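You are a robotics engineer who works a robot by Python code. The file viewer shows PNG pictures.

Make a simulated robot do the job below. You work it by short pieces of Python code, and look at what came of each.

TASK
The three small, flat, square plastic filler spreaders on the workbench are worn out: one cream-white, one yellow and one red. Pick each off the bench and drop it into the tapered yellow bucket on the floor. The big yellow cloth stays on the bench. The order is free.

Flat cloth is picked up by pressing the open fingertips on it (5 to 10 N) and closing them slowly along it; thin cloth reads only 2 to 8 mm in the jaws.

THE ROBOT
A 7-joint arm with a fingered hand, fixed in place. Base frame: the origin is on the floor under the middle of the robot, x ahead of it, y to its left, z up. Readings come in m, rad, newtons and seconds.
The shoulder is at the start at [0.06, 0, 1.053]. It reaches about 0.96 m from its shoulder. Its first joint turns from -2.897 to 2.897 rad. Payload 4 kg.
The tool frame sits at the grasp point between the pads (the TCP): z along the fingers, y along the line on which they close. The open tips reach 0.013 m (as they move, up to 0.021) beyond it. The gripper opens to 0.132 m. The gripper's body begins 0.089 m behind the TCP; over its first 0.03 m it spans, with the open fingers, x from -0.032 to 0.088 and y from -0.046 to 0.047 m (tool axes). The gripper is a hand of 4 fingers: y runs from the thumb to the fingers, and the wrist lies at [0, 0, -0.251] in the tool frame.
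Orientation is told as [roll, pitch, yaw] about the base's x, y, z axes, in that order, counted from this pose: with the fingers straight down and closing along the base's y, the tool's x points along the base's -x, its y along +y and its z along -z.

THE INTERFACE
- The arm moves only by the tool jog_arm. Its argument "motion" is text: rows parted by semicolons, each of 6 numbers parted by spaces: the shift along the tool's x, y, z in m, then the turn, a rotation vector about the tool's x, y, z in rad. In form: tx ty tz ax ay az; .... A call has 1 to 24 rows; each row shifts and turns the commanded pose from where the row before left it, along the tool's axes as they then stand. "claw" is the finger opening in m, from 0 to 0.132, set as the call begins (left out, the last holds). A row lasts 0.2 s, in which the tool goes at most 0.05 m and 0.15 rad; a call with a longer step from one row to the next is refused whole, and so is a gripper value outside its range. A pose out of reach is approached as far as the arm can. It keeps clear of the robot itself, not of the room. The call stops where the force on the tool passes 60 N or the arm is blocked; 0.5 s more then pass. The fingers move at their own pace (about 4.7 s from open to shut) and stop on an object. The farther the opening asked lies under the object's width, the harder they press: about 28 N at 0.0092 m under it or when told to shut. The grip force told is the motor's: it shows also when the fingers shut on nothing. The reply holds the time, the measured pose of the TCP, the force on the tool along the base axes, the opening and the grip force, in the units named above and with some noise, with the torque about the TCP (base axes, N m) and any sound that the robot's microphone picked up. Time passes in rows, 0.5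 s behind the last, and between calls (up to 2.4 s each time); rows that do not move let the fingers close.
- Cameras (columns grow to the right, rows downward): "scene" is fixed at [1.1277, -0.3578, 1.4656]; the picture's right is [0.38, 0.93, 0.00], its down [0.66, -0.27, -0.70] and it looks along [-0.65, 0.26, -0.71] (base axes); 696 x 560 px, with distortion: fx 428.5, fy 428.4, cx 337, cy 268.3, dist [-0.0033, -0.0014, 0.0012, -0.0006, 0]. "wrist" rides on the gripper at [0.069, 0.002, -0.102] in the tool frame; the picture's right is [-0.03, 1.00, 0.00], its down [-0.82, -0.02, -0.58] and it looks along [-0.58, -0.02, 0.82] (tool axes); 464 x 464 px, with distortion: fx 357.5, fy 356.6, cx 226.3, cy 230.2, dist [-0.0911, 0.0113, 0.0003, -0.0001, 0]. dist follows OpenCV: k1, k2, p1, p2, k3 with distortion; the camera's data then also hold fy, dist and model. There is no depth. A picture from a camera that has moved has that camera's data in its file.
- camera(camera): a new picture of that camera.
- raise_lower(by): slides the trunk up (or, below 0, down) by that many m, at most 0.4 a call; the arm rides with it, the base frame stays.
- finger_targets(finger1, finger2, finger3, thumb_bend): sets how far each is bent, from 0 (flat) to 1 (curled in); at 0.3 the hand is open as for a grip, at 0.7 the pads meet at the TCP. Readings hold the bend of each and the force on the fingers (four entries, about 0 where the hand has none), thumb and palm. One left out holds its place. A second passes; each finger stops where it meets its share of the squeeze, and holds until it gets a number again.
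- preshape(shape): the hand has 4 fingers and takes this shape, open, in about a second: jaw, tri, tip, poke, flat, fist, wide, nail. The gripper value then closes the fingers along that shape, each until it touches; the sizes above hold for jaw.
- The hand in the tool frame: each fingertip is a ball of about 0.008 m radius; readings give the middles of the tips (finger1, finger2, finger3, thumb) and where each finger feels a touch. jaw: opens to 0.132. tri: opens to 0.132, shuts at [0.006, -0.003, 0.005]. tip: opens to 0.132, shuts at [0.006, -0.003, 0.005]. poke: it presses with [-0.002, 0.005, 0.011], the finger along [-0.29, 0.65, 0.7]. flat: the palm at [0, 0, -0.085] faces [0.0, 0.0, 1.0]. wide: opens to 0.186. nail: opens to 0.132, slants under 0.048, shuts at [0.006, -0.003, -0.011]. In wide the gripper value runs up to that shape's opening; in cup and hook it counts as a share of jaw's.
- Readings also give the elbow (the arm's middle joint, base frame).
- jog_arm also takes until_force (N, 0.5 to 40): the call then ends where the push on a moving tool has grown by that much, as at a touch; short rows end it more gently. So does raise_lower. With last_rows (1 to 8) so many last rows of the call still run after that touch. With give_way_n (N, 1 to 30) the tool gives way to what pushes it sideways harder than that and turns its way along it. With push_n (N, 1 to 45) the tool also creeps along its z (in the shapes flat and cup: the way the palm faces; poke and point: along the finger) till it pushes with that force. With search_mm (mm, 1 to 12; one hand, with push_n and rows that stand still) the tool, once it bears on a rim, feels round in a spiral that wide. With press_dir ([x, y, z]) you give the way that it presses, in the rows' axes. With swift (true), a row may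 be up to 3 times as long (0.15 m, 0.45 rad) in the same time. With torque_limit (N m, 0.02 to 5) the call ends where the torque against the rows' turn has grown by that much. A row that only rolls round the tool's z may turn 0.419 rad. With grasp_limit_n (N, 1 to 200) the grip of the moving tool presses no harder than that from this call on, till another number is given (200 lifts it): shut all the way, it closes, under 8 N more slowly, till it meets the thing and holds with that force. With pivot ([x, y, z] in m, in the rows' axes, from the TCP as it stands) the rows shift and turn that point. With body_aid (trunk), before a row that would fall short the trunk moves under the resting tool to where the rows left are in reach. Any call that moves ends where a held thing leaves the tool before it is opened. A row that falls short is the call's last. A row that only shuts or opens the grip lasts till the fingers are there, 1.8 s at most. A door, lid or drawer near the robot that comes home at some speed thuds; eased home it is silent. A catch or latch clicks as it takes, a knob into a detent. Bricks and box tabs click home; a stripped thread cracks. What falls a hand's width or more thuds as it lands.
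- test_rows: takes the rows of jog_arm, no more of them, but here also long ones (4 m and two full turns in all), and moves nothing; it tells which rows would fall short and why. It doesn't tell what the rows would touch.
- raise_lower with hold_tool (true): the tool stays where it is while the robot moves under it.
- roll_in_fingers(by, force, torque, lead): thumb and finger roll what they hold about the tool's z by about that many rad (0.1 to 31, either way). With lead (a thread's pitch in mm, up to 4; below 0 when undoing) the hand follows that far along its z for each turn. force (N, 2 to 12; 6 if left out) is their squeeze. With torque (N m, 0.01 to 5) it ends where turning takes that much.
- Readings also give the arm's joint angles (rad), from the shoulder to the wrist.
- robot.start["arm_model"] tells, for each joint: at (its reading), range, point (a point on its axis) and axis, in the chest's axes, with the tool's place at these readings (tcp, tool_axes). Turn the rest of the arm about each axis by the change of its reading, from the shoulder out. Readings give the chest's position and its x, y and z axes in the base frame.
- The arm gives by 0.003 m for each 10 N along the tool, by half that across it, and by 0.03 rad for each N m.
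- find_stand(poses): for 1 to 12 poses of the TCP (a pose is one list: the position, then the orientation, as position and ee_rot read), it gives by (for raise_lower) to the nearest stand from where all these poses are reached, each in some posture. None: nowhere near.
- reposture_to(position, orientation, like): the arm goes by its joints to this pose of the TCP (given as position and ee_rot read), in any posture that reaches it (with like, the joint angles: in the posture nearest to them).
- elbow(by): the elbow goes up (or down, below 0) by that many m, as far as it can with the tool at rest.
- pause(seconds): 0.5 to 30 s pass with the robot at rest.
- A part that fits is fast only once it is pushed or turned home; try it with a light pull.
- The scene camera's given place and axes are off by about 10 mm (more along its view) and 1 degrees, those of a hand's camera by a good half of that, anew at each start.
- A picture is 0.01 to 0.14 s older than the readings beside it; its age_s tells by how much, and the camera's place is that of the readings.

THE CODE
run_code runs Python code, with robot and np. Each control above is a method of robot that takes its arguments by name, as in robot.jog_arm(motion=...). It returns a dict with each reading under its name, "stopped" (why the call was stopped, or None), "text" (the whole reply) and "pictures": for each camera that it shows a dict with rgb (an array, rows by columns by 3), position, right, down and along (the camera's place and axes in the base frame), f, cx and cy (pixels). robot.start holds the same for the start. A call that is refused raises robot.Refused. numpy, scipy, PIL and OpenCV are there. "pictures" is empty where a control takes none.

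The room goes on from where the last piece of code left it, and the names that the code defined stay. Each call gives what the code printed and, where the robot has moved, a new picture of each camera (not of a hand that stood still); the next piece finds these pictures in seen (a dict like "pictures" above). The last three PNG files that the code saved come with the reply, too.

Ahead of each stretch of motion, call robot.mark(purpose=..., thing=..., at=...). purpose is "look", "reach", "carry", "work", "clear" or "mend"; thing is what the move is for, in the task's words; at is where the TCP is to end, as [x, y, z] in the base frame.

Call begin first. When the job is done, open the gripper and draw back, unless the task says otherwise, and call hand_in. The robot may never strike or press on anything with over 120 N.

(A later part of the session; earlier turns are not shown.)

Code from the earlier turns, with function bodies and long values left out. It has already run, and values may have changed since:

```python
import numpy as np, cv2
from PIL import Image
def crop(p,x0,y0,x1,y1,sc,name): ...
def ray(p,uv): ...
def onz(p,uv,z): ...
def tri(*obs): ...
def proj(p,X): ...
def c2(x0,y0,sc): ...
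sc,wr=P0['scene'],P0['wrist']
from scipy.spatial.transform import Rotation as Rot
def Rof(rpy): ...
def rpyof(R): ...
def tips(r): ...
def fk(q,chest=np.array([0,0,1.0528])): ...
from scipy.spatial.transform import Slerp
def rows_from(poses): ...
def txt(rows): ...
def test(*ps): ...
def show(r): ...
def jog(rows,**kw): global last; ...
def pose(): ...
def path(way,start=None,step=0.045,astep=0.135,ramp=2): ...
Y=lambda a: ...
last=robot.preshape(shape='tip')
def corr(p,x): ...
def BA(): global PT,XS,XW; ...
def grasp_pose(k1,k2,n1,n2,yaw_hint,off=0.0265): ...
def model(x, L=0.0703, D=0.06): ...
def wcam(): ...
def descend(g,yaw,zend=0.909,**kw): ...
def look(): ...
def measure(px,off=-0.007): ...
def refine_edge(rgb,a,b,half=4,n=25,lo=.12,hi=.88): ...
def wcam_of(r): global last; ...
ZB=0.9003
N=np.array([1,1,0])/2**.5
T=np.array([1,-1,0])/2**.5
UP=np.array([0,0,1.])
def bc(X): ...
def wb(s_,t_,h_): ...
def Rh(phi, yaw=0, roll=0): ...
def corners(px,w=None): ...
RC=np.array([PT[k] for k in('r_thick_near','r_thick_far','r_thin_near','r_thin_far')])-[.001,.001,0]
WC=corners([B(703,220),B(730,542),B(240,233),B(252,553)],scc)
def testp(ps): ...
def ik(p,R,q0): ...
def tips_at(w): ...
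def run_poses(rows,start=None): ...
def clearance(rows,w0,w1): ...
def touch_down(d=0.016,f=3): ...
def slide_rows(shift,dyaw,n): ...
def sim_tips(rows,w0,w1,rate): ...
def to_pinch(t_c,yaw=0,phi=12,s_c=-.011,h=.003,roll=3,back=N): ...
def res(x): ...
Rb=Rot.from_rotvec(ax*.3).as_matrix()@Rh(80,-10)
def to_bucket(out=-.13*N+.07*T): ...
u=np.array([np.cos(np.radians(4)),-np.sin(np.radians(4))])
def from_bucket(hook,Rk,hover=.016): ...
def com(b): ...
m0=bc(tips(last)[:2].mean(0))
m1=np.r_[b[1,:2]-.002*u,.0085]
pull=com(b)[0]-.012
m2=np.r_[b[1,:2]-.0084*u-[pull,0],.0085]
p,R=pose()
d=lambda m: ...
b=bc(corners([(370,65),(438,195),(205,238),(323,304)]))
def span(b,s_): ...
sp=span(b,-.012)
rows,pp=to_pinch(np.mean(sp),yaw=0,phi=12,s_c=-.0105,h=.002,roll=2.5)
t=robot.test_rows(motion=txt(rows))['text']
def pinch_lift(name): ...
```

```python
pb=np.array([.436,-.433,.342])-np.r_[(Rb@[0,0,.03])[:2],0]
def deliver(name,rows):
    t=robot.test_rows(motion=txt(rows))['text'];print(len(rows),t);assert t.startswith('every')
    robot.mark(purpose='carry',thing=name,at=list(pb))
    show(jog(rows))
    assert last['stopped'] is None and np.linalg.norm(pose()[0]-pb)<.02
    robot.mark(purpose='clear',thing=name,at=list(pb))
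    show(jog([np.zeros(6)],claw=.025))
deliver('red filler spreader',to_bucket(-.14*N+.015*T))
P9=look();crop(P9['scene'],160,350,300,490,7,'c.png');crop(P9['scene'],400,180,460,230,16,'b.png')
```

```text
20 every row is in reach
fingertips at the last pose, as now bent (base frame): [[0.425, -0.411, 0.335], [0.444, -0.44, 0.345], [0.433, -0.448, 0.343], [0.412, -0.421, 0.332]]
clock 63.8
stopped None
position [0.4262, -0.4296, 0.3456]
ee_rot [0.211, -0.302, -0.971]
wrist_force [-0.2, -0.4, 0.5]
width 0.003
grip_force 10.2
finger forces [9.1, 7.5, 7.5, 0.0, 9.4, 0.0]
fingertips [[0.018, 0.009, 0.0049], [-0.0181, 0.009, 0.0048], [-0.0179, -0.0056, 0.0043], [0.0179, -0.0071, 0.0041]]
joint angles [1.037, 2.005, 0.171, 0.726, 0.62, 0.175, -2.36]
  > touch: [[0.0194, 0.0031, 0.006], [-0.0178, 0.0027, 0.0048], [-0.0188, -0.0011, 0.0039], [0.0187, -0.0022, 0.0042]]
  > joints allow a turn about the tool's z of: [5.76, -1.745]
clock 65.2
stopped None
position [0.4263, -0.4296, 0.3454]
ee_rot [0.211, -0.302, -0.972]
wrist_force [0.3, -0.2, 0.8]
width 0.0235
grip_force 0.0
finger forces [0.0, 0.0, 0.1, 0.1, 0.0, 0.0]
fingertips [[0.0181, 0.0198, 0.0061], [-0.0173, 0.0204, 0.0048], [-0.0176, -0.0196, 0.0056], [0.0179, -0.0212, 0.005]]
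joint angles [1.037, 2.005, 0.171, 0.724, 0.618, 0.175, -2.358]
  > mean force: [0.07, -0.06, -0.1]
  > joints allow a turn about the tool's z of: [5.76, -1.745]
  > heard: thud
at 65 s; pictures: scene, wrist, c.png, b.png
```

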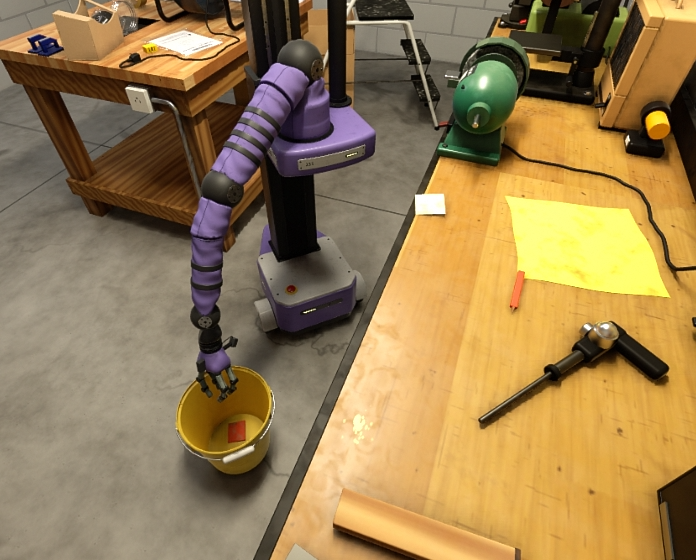

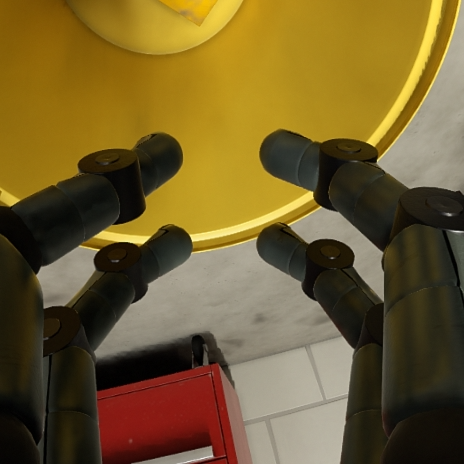

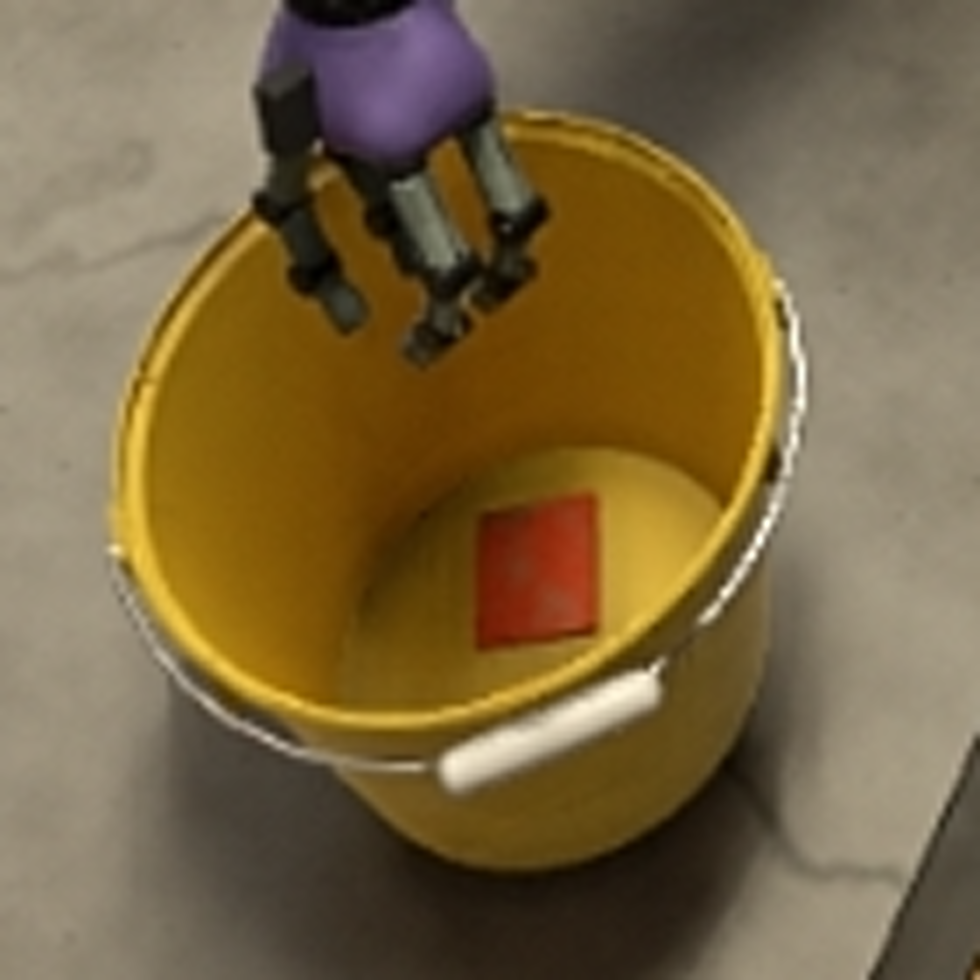

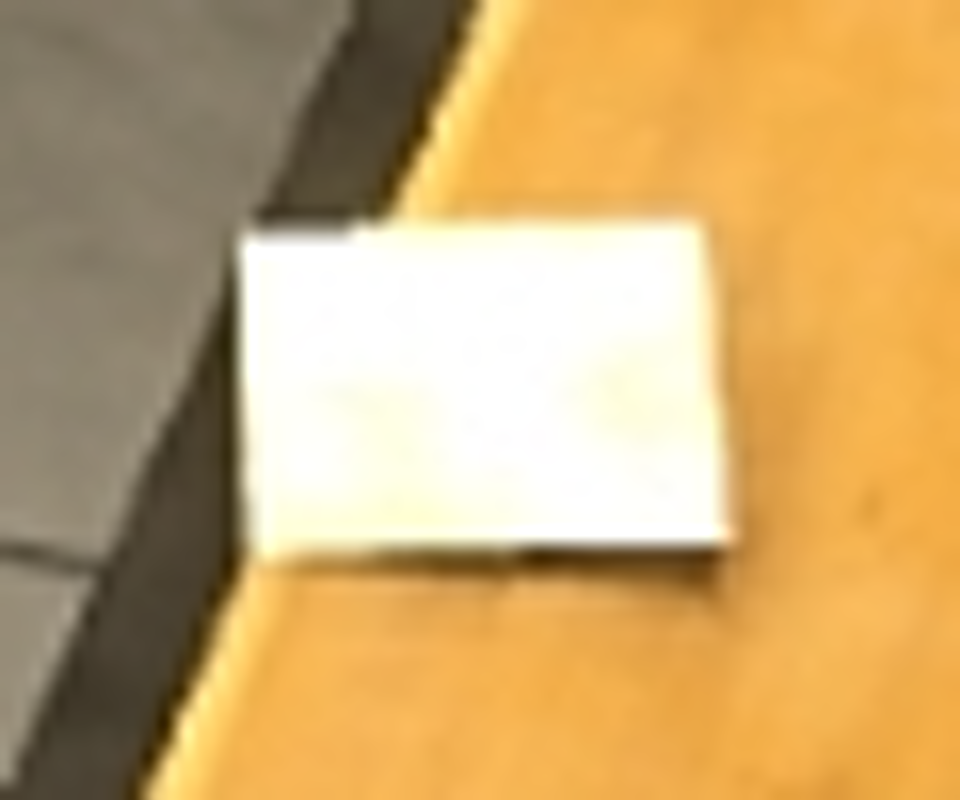

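```python
b=bc(WC)-[.0025,0,0];Rk=Rh(60,15,0);tipK=np.array([0,.061,.005])
u=np.array([np.cos(np.radians(15)),-np.sin(np.radians(15))])
m=b[:2,:2].mean(0)+.013*u;hook=wb(m[0],m[1],.008)-Rk@tipK;print(com(b),bc(hook))
rows=from_bucket(hook,Rk);cl=clearance(rows,.025,.106);print(len(rows),cl.min(0));print(robot.test_rows(motion=txt(rows))['text'])
ps=run_poses(rows);print(sim_tips(rows,.025,.106,.03)[-6:])
for yw,ph in((8,12),(12,12),(0,12)):
    Rp=Rh(ph,yw,0);pp=wb(-.0125,.297,.002)-Rp@[0,0,.005];sl=Slerp([0,1],Rot.from_matrix([Rp,Rb]))
    seq=ps[1::2]+[(hook,Rk),(hook-.036*N+.005*T,Rh(60,8,0)),(pp,Rp),(pp+.04*UP,Rp),(pp+.04*UP-.11*N+.13*T,sl(.2).as_matrix()),(np.r_[pb[:2]+[.02,.05],.72],sl(.65).as_matrix()),(pb,Rb)]
    print(yw,ph,testp(seq).split('\n')[0])
```

```text
[0.0425 0.284  0.0061] [ 0.0249  0.2882 -0.0182]
21 [0.015  0.015  0.0101 0.0194]
every row is in reach
fingertips at the last pose, as now bent (base frame): [[0.506, 0.131, 0.9], [0.537, 0.113, 0.901], [0.52, 0.083, 0.881], [0.488, 0.101, 0.881]]
[[-0.0952  0.0269 -0.0877  0.0278 -0.1931 -0.0288 -0.2006 -0.0298]
 [-0.0565  0.037  -0.048   0.0374 -0.1515 -0.0217 -0.16   -0.0221]
 [-0.0141  0.0371 -0.0052  0.0373 -0.1081 -0.0227 -0.1169 -0.0229]
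 [ 0.0301  0.0363  0.0393  0.0363 -0.0629 -0.0245 -0.0721 -0.0245]
 [ 0.0597  0.0302  0.069   0.0302 -0.0331 -0.0308 -0.0424 -0.0308]
 [ 0.0737  0.024   0.083   0.024  -0.0191 -0.037  -0.0284 -0.037 ]]
8 12 every row is in reach
12 12 every row is in reach
0 12 every row is in reach
at 65 s; pictures: scene, wrist
```

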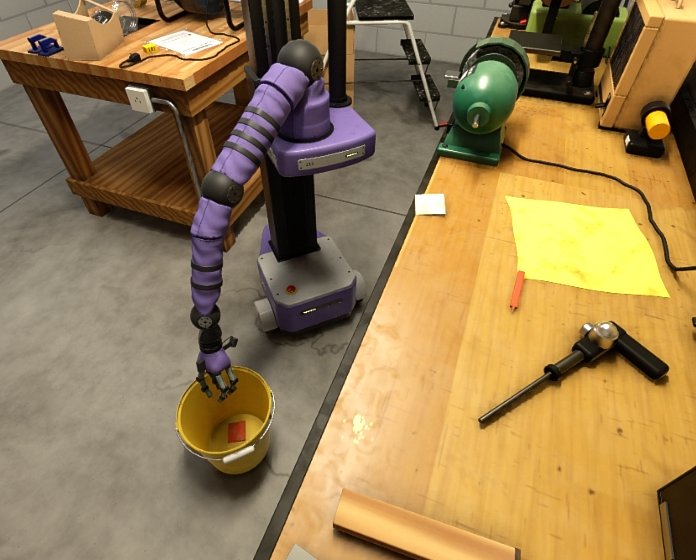

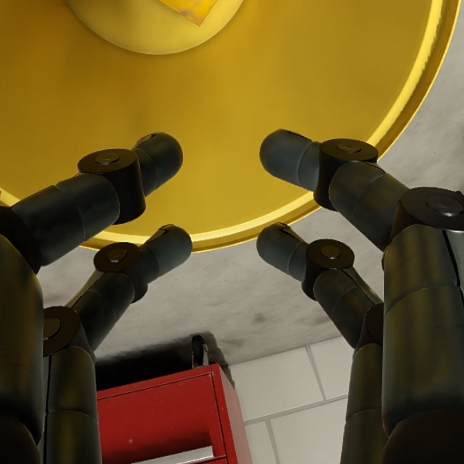

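```python
robot.mark(purpose='reach',thing='cream-white filler spreader',at=list(hook+.016*UP))
show(jog(rows,claw=.106));print(bc(tips(last)))
P10=look();crop(P10['wrist'],150,80,450,360,4,'a.png')
```

```text
clock 70.0
stopped None
position [0.5122, 0.1047, 0.8953]
ee_rot [0.524, -0.001, -0.522]
wrist_force [-0.3, 0.1, -0.1]
width 0.1044
grip_force 0.1
finger forces [0.0, 0.1, 0.0, 0.0, 0.0, 0.0]
fingertips [[0.0178, 0.0609, 0.0053], [-0.018, 0.0613, 0.0052], [-0.0178, -0.0606, 0.0055], [0.0183, -0.0612, 0.0056]]
joint angles [0.473, 0.478, 0.555, 2.173, 0.639, 0.347, -1.634]
  > joints allow a turn about the tool's z of: [5.061, -2.967]
[[ 0.0742  0.2565  0.0209]
 [ 0.0838  0.291   0.0212]
 [-0.018   0.3183 -0.0401]
 [-0.0278  0.2836 -0.0405]]
at 70 s; pictures: scene, wrist, a.png
```

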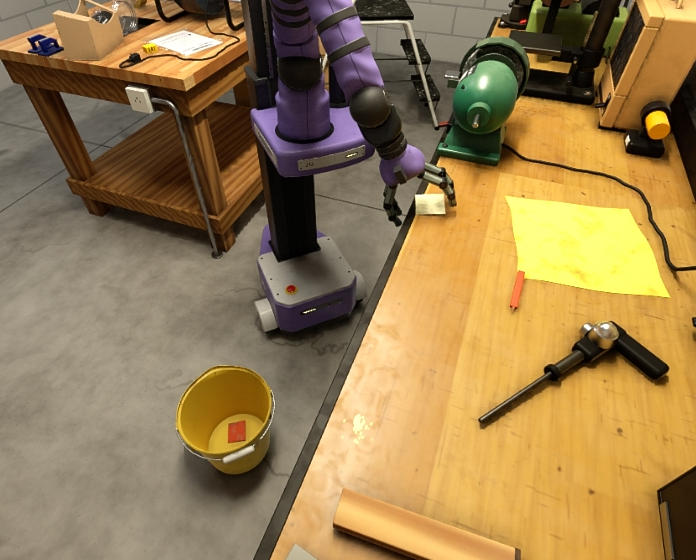

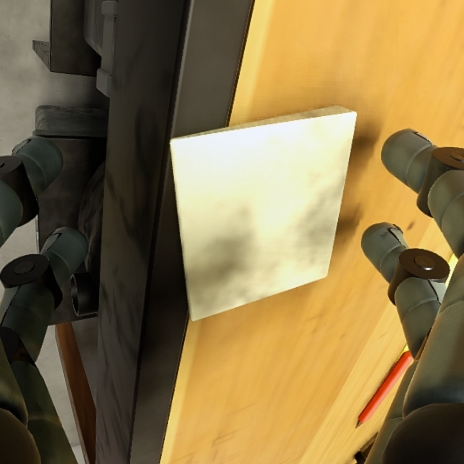

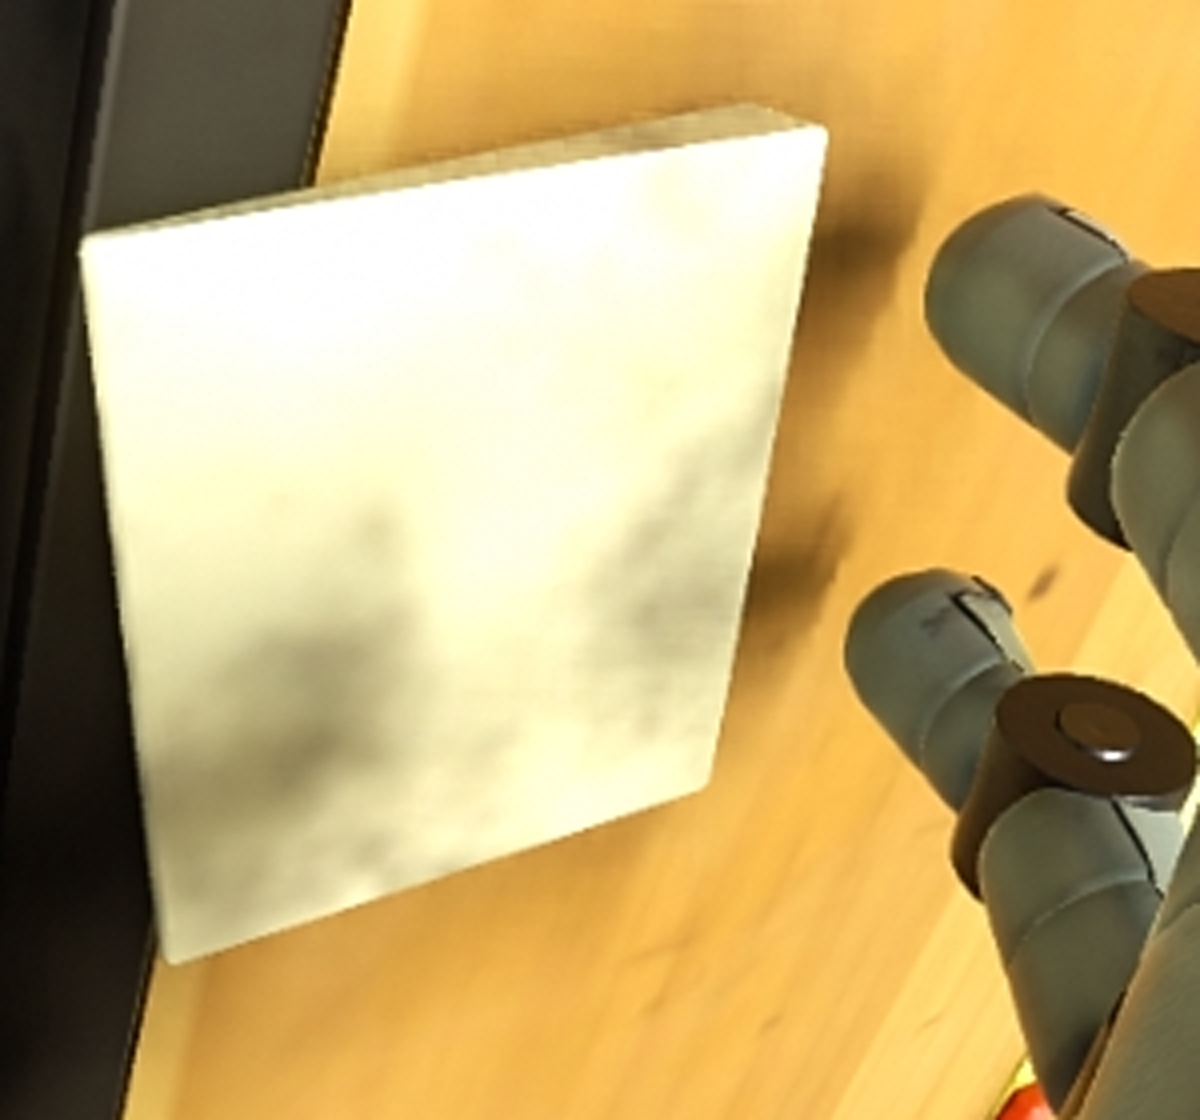

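```python
A10=c2(150,80,4)
b=bc(corners([A10(828,129),A10(708,789),A10(90,244),A10(170,967)]));print(b,com(b))
print('edge',bc(np.array([onz(wcam(),A10(*q),ZB) for q in[(108,10),(40,520),(8,790)]])))
m0=bc(tips(last)[:2].mean(0));km=b[:2,:2].mean(0)
m1=np.r_[km+.013*u,.008]
m2=np.array([.0125+(.0237+.0068)*np.cos(np.radians(8)),km[1]+.008,.008]);print(m0,m1,m2)
p,R=pose();off=R.T@(wb(*m0)-p);R2=Rh(60,8,0)
d=lambda m,R_:(wb(*m)-R_@off,R_)
rows=path([d(m1,R),d(m1-np.r_[.006*u,0],R),d(m2,R2)],step=.005,ramp=0);print(len(rows))
assert np.linalg.norm(m1[:2]-m0[:2])<.005
robot.mark(purpose='work',thing='cream-white filler spreader',at=list(d(m2,R2)[0]))
show(jog(rows,until_force=8));print(bc(tips(last)))
```

```text
[[ 0.0572  0.2466  0.0087]
 [ 0.0767  0.3156  0.0087]
 [-0.0012  0.2619  0.0022]
 [ 0.0173  0.33    0.0022]] [0.0437 0.287  0.0061]
edge [[-0.0014  0.2477  0.    ]
 [-0.0008  0.2832  0.    ]
 [-0.0004  0.3076  0.    ]]
[0.079  0.2738 0.021 ] [0.0795 0.2777 0.008 ] [0.0427 0.2891 0.008 ]
11
clock 72.5
stopped None
position [0.49, 0.0727, 0.8827]
ee_rot [0.524, -0.002, -0.647]
wrist_force [0.5, 0.2, -0.2]
width 0.1045
grip_force 0.1
finger forces [0.1, 0.0, 0.0, 0.1, 0.1, 0.0]
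fingertips [[0.0178, 0.0609, 0.0053], [-0.018, 0.0613, 0.0052], [-0.0178, -0.0606, 0.0055], [0.0183, -0.0612, 0.0056]]
joint angles [0.646, 0.476, 0.66, 2.292, 0.735, 0.227, -1.707]
  > joints allow a turn about the tool's z of: [5.236, -3.142]
[[ 0.0394  0.2698  0.0082]
 [ 0.0447  0.3052  0.0086]
 [-0.0597  0.3196 -0.0526]
 [-0.0652  0.2839 -0.0531]]
at 73 s; pictures: scene, wrist
```

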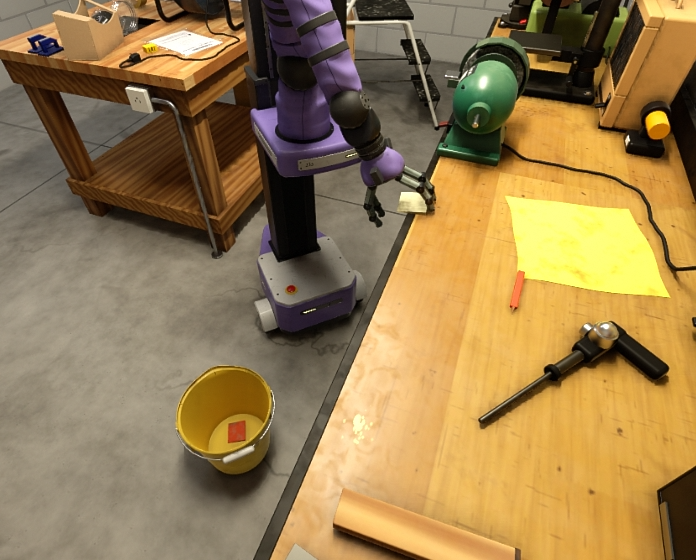

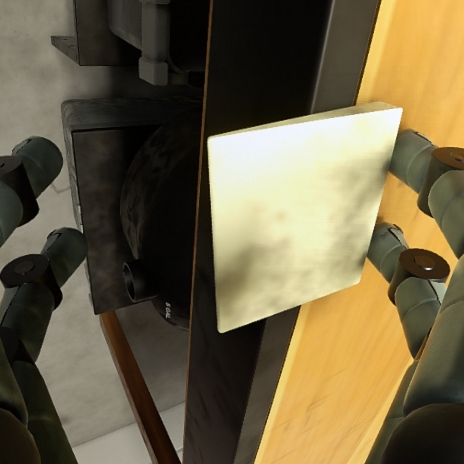

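```python
b=bc(corners([(402.5,108),(359,282),(210,139),(221,333)]));print(b,com(b))
rows,pp=to_pinch(b[2:,1].mean()-.001,yaw=6,phi=12,s_c=-.0115,h=.002,roll=0)
print(len(rows),sim_tips(rows,.105,.032,.035)[[0,1,2,3,6,9,-3,-1]]);t=robot.test_rows(motion=txt(rows))['text'];print(t)
assert t.startswith('every')
robot.mark(purpose='reach',thing='cream-white filler spreader',at=list(pp))
show(jog(rows,claw=.032));print(bc(tips(last)))
```

```text
[[ 0.0281  0.2533  0.0087]
 [ 0.0392  0.3235  0.0087]
 [-0.032   0.2615  0.0022]
 [-0.0213  0.3314  0.0022]] [0.0098 0.2916 0.0061]
15 [[ 0.0419  0.0186  0.0469  0.0186 -0.0509 -0.0384 -0.0558 -0.0385]
 [ 0.0374  0.0202  0.0423  0.0203 -0.0477 -0.0362 -0.0526 -0.0363]
 [ 0.0314  0.0246  0.0363  0.0247 -0.0443 -0.0334 -0.0492 -0.0335]
 [ 0.0257  0.0281  0.0304  0.0283 -0.041  -0.0306 -0.0457 -0.0307]
 [ 0.0103  0.0327  0.0148  0.0329 -0.0308 -0.0225 -0.0353 -0.0227]
 [-0.0011  0.0284  0.0031  0.0285 -0.0211 -0.0162 -0.0253 -0.0164]
 [-0.0063  0.0273 -0.0024  0.0274 -0.0167 -0.0184 -0.0206 -0.0185]
 [-0.0084  0.0255 -0.0047  0.0255 -0.0146 -0.0215 -0.0183 -0.0215]]
every row is in reach
fingertips at the last pose, as now bent (base frame): [[0.487, 0.094, 0.962], [0.515, 0.071, 0.962], [0.498, 0.052, 0.842], [0.47, 0.074, 0.843]]
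clock 75.8
stopped None
position [0.4915, 0.068, 0.9024]
ee_rot [1.362, 0.001, -0.679]
wrist_force [-0.2, -0.4, 0.3]
width 0.032
grip_force 0.1
finger forces [0.1, 0.0, 0.1, 0.0, 0.0, 0.1]
fingertips [[0.0181, 0.0242, 0.0047], [-0.0181, 0.024, 0.0049], [-0.0182, -0.0241, 0.0055], [0.018, -0.0241, 0.0051]]
joint angles [1.513, 1.637, 1.253, 2.424, 0.527, -0.073, -2.374]
  > joints allow a turn about the tool's z of: [6.283, -2.618]
[[-0.0076  0.2805  0.0248]
 [-0.0036  0.3164  0.0245]
 [-0.0129  0.3175 -0.0226]
 [-0.0171  0.2815 -0.0225]]
at 76 s; pictures: scene, wrist
```

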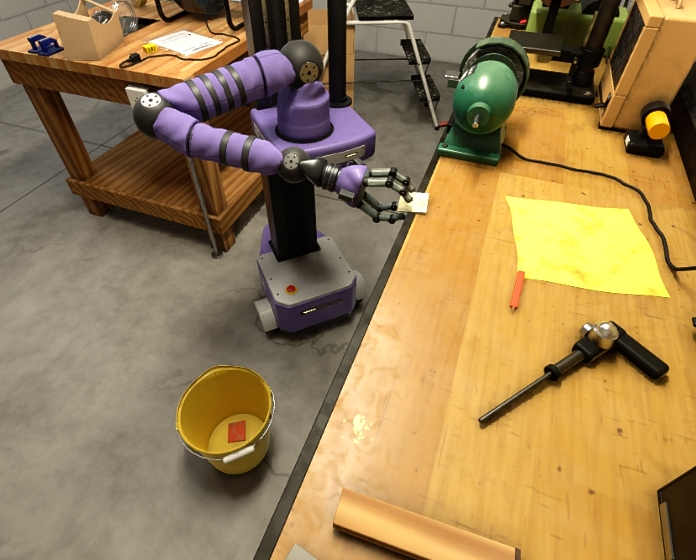

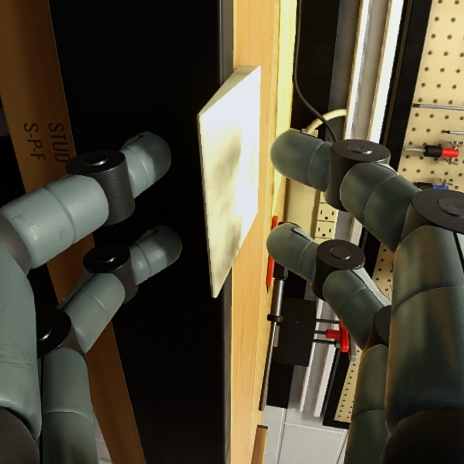

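```python
name='cream-white filler spreader';p,R=pose()
robot.mark(purpose='reach',thing=name,at=list(p+.0013*UP))
show(jog([np.r_[R.T@[0,0,.0013],0,0,0]]+[np.zeros(6)]*7,claw=0.0,grasp_limit_n=10))
ff=np.array(last['finger forces'])[[0,1,2,4]];assert ff.min()>2,ff
p,R=pose()
robot.mark(purpose='carry',thing=name,at=list(p+.04*UP))
show(jog([np.r_[R.T@[0,0,d],0,0,0] for d in(0.006,0.012,0.014,0.008)]))
```

```text
clock 77.8
stopped None
position [0.4905, 0.0684, 0.9048]
ee_rot [1.361, 0.001, -0.677]
wrist_force [-0.5, 0.1, 0.3]
width 0.0002
grip_force 9.7
finger forces [8.9, 8.6, 8.4, 0.0, 8.8, 0.0]
fingertips [[0.0175, 0.0082, 0.0049], [-0.018, 0.0083, 0.0052], [-0.0178, -0.0071, 0.0046], [0.0183, -0.0068, 0.0056]]
joint angles [1.515, 1.634, 1.257, 2.429, 0.529, -0.075, -2.37]
  > mean force: [0.05, -0.02, 0.15]
  > touch: [[0.0178, 0.0019, 0.0068], [-0.0175, 0.0021, 0.0059], [-0.0176, -0.0013, 0.0042], [0.0183, -0.0017, 0.0043]]
  > joints allow a turn about the tool's z of: [6.283, -2.618]
clock 79.1
stopped None
position [0.4889, 0.0678, 0.9464]
ee_rot [1.359, 0.001, -0.677]
wrist_force [0.5, -0.3, 0.6]
width 0.0001
grip_force 10.1
finger forces [8.6, 8.7, 9.0, 0.0, 9.0, 0.1]
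fingertips [[0.0175, 0.0082, 0.0049], [-0.018, 0.0083, 0.0052], [-0.0178, -0.0071, 0.0046], [0.0183, -0.0068, 0.0056]]
joint angles [1.517, 1.539, 1.354, 2.461, 0.579, -0.077, -2.286]
  > touch: [[0.018, 0.0006, 0.0068], [-0.0179, 0.0022, 0.0063], [-0.0183, -0.0007, 0.0052], [0.0193, -0.0016, 0.0048]]
  > joints allow a turn about the tool's z of: [6.109, -2.793]
at 79 s; pictures: scene, wrist
```

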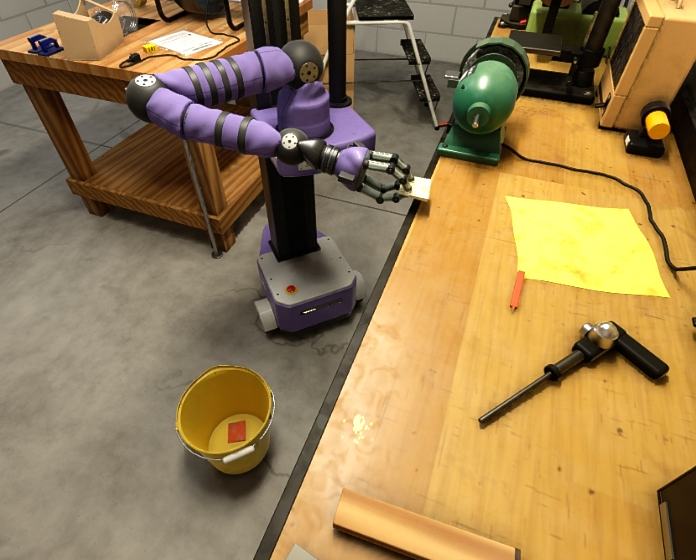

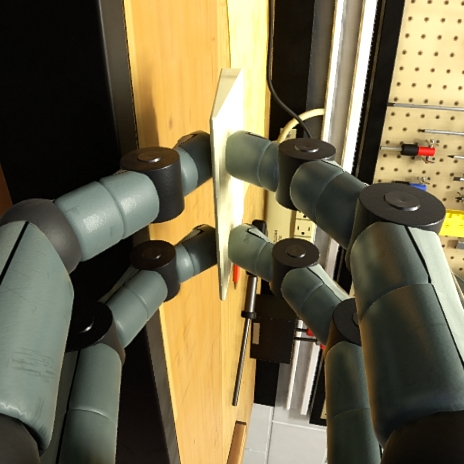

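```python
rows=to_bucket(-.12*N+.13*T)
print(np.array([bc(p_+R_@[0,0,.056]) for p_,R_ in run_poses(rows)[:6]]))
deliver(name,rows)
P11=look();crop(P11['scene'],160,350,300,490,7,'c.png')
```

```text
[[ 0.027   0.3042  0.0333]
 [ 0.0062  0.3285  0.0312]
 [-0.0261  0.3644  0.028 ]
 [-0.0595  0.3996  0.0247]
 [-0.094   0.4343  0.0208]
 [-0.1301  0.4658  0.007 ]]
22 every row is in reach
fingertips at the last pose, as now bent (base frame): [[0.422, -0.408, 0.331], [0.442, -0.437, 0.341], [0.43, -0.446, 0.338], [0.411, -0.417, 0.328]]
clock 83.9
stopped None
position [0.4234, -0.4265, 0.3388]
ee_rot [0.207, -0.293, -0.963]
wrist_force [0.6, -0.2, -0.4]
width 0.0001
grip_force 10.6
finger forces [8.7, 8.6, 8.8, 0.0, 8.9, 0.0]
fingertips [[0.0175, 0.0082, 0.0049], [-0.018, 0.0083, 0.0052], [-0.0178, -0.0071, 0.0046], [0.0183, -0.0068, 0.0056]]
joint angles [1.091, 2.033, 0.293, 0.705, 0.127, 0.164, -2.016]
  > touch: [[0.0178, 0.0019, 0.0058], [-0.0185, 0.0023, 0.0055], [-0.0178, -0.0002, 0.0048], [0.0179, -0.0009, 0.0049]]
  > joints allow a turn about the tool's z of: [5.76, -1.571]
clock 85.2
stopped None
position [0.4235, -0.4267, 0.3392]
ee_rot [0.207, -0.293, -0.963]
wrist_force [-0.5, 0.1, 0.0]
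width 0.0252
grip_force 0.0
finger forces [0.0, 0.1, 0.1, 0.1, 0.1, 0.0]
fingertips [[0.0176, 0.0193, 0.0043], [-0.0179, 0.0197, 0.0052], [-0.0178, -0.0203, 0.0049], [0.0177, -0.0196, 0.0048]]
joint angles [1.091, 2.032, 0.293, 0.709, 0.127, 0.162, -2.014]
  > mean force: [0.18, -0.07, -0.19]
  > joints allow a turn about the tool's z of: [5.585, -1.571]
  > heard: thud
at 85 s; pictures: scene, wrist, c.png
```

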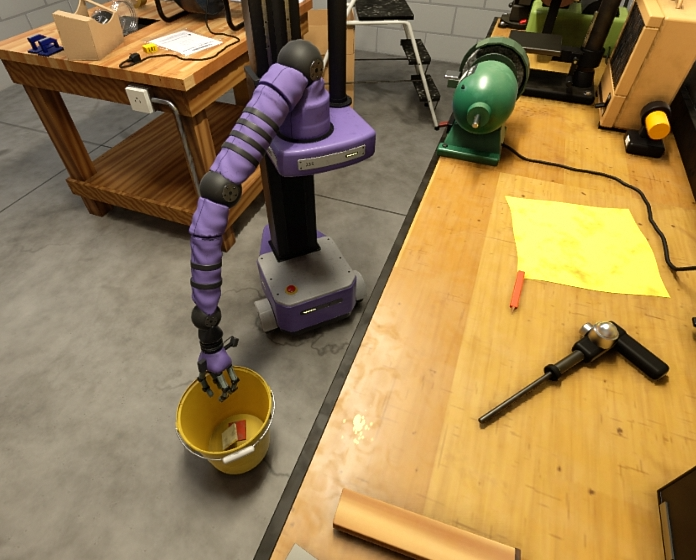

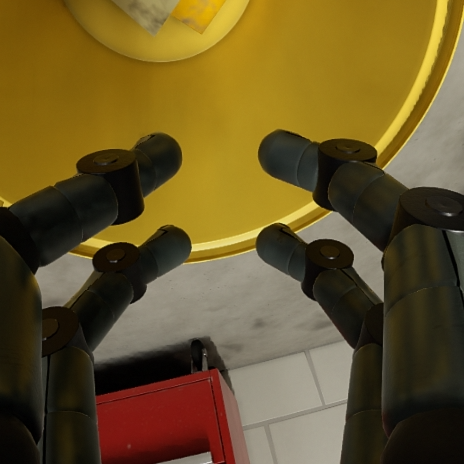

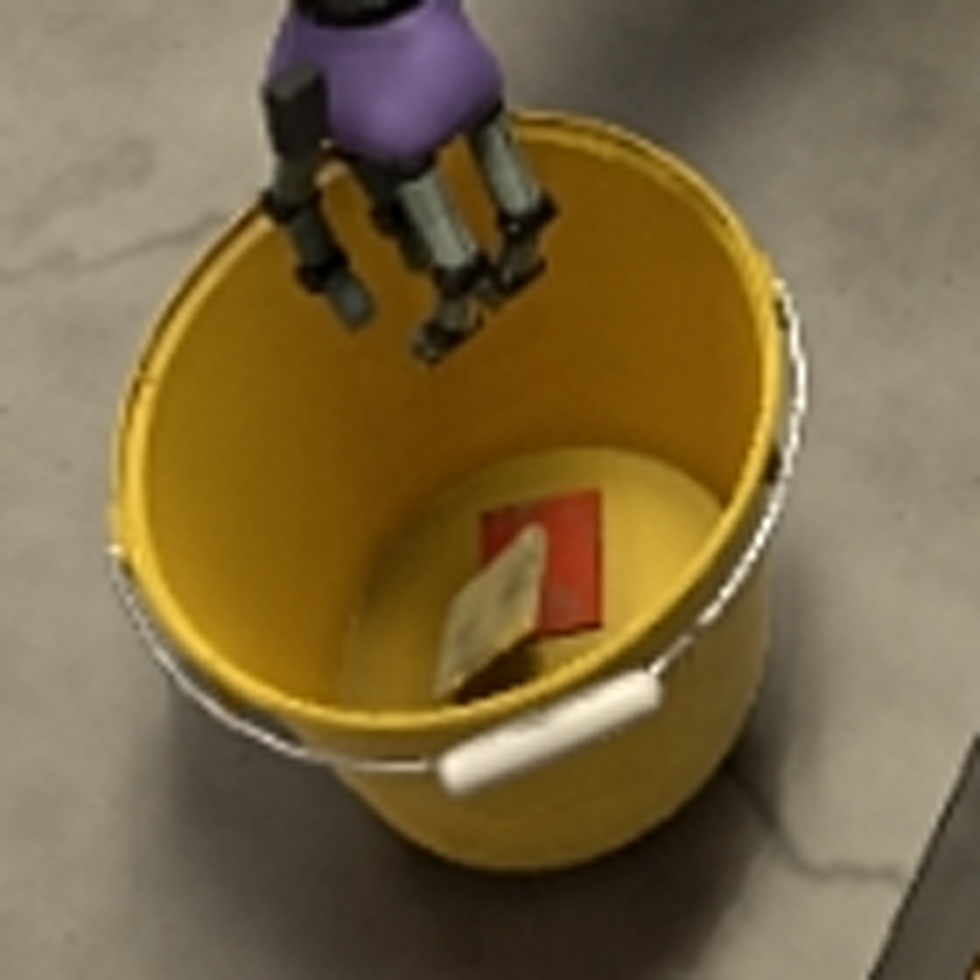

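```python
end=np.array([.40,-.36,.62]);rows=path([(end,Rh(85,-10))],step=.035)
t=robot.test_rows(motion=txt(rows))['text'];assert t.startswith('every'),t
robot.mark(purpose='clear',thing='tapered yellow bucket',at=list(end))
show(jog(rows,claw=.09))
P12=look();crop(P12['scene'],160,350,300,490,7,'c.png');crop(P12['wrist'],80,0,340,180,4,'a.png')
Image.fromarray(np.clip(np.abs(P12['scene']['rgb'].astype(int)-sc['rgb'])*3,0,255).astype(np.uint8)).save('d.png')
```

```text
clock 88.3
stopped None
position [0.3998, -0.3597, 0.6201]
ee_rot [0.084, -0.003, -0.96]
wrist_force [0.4, 0.4, -0.6]
width 0.087
grip_force 0.0
finger forces [0.0, 0.1, 0.0, 0.0, 0.1, 0.0]
fingertips [[0.0177, 0.0522, 0.0063], [-0.0174, 0.0531, 0.0064], [-0.0175, -0.0531, 0.0051], [0.0188, -0.0529, 0.0054]]
joint angles [0.859, 1.141, 0.003, 1.682, 0.269, 0.316, -1.723]
  > joints allow a turn about the tool's z of: [5.411, -2.443]
at 88 s; pictures: scene, wrist, c.png, a.png, d.png
```

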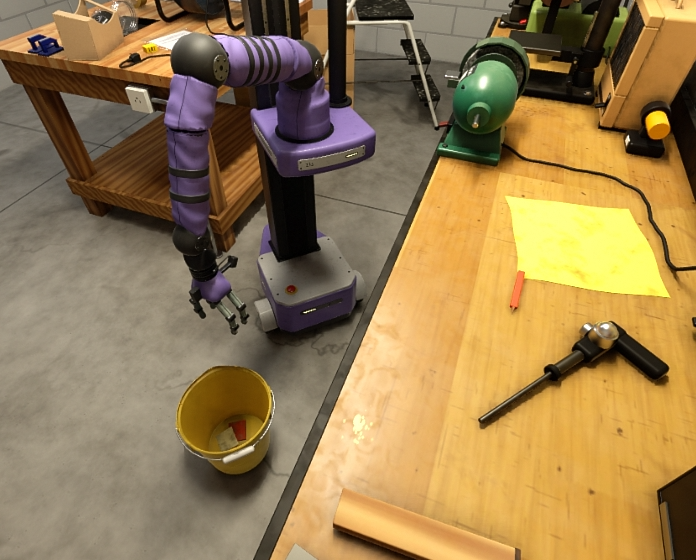

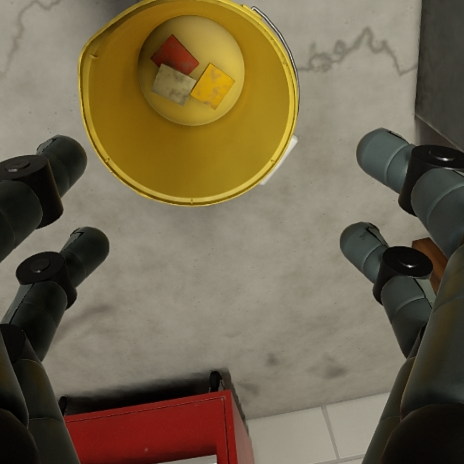

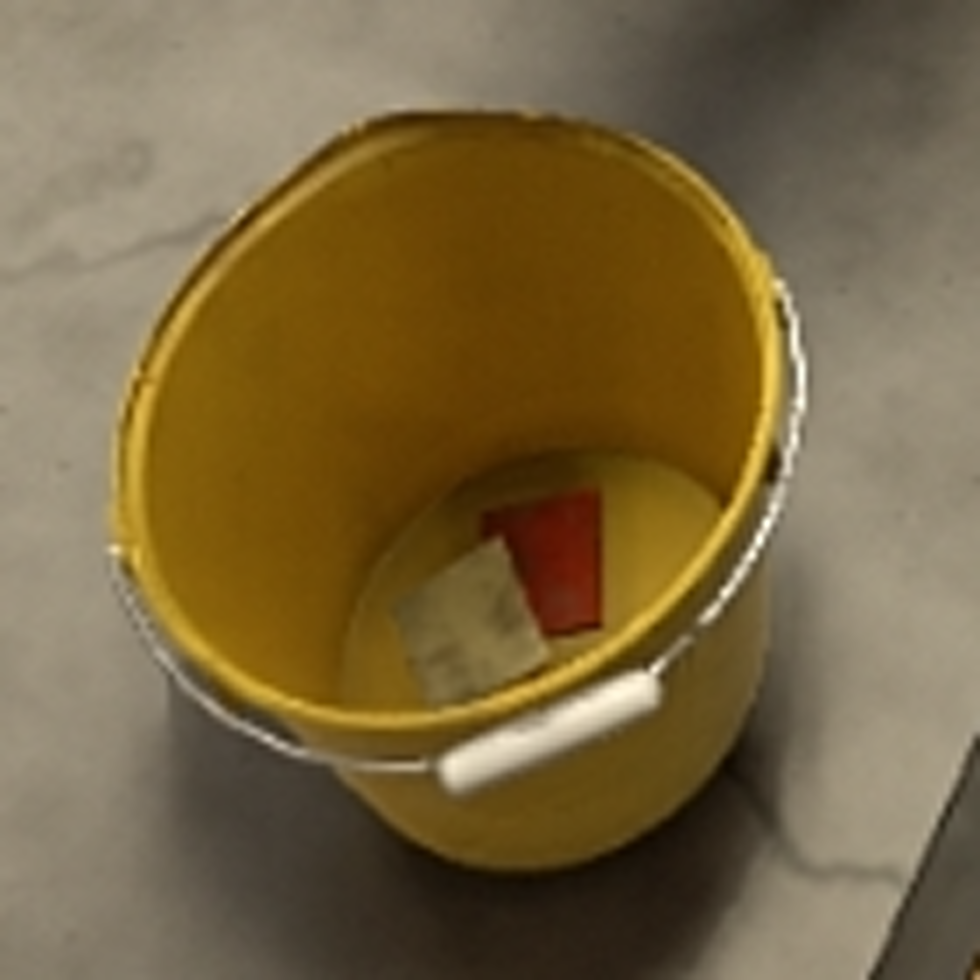

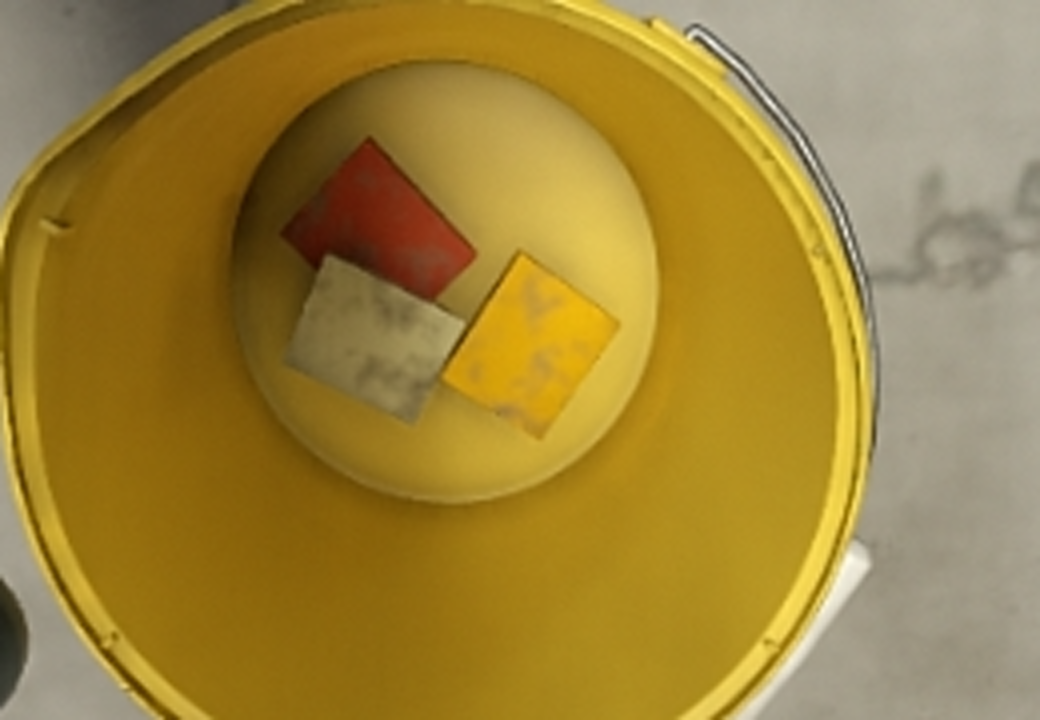

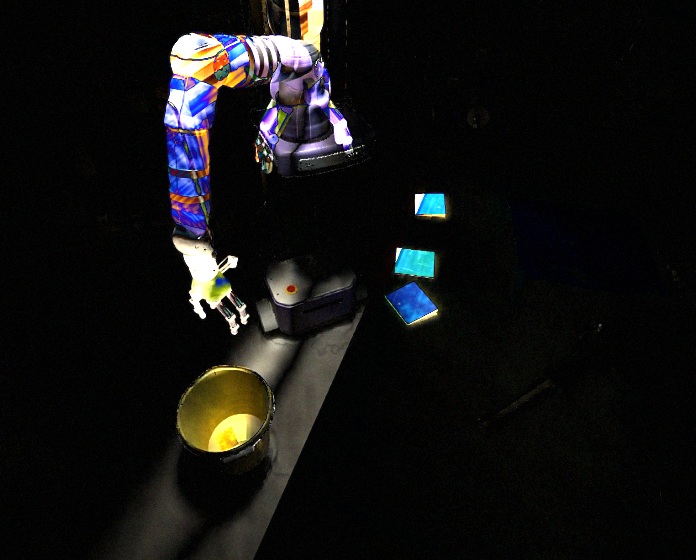

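Request:
hand_in()

```text
Handed in.
```

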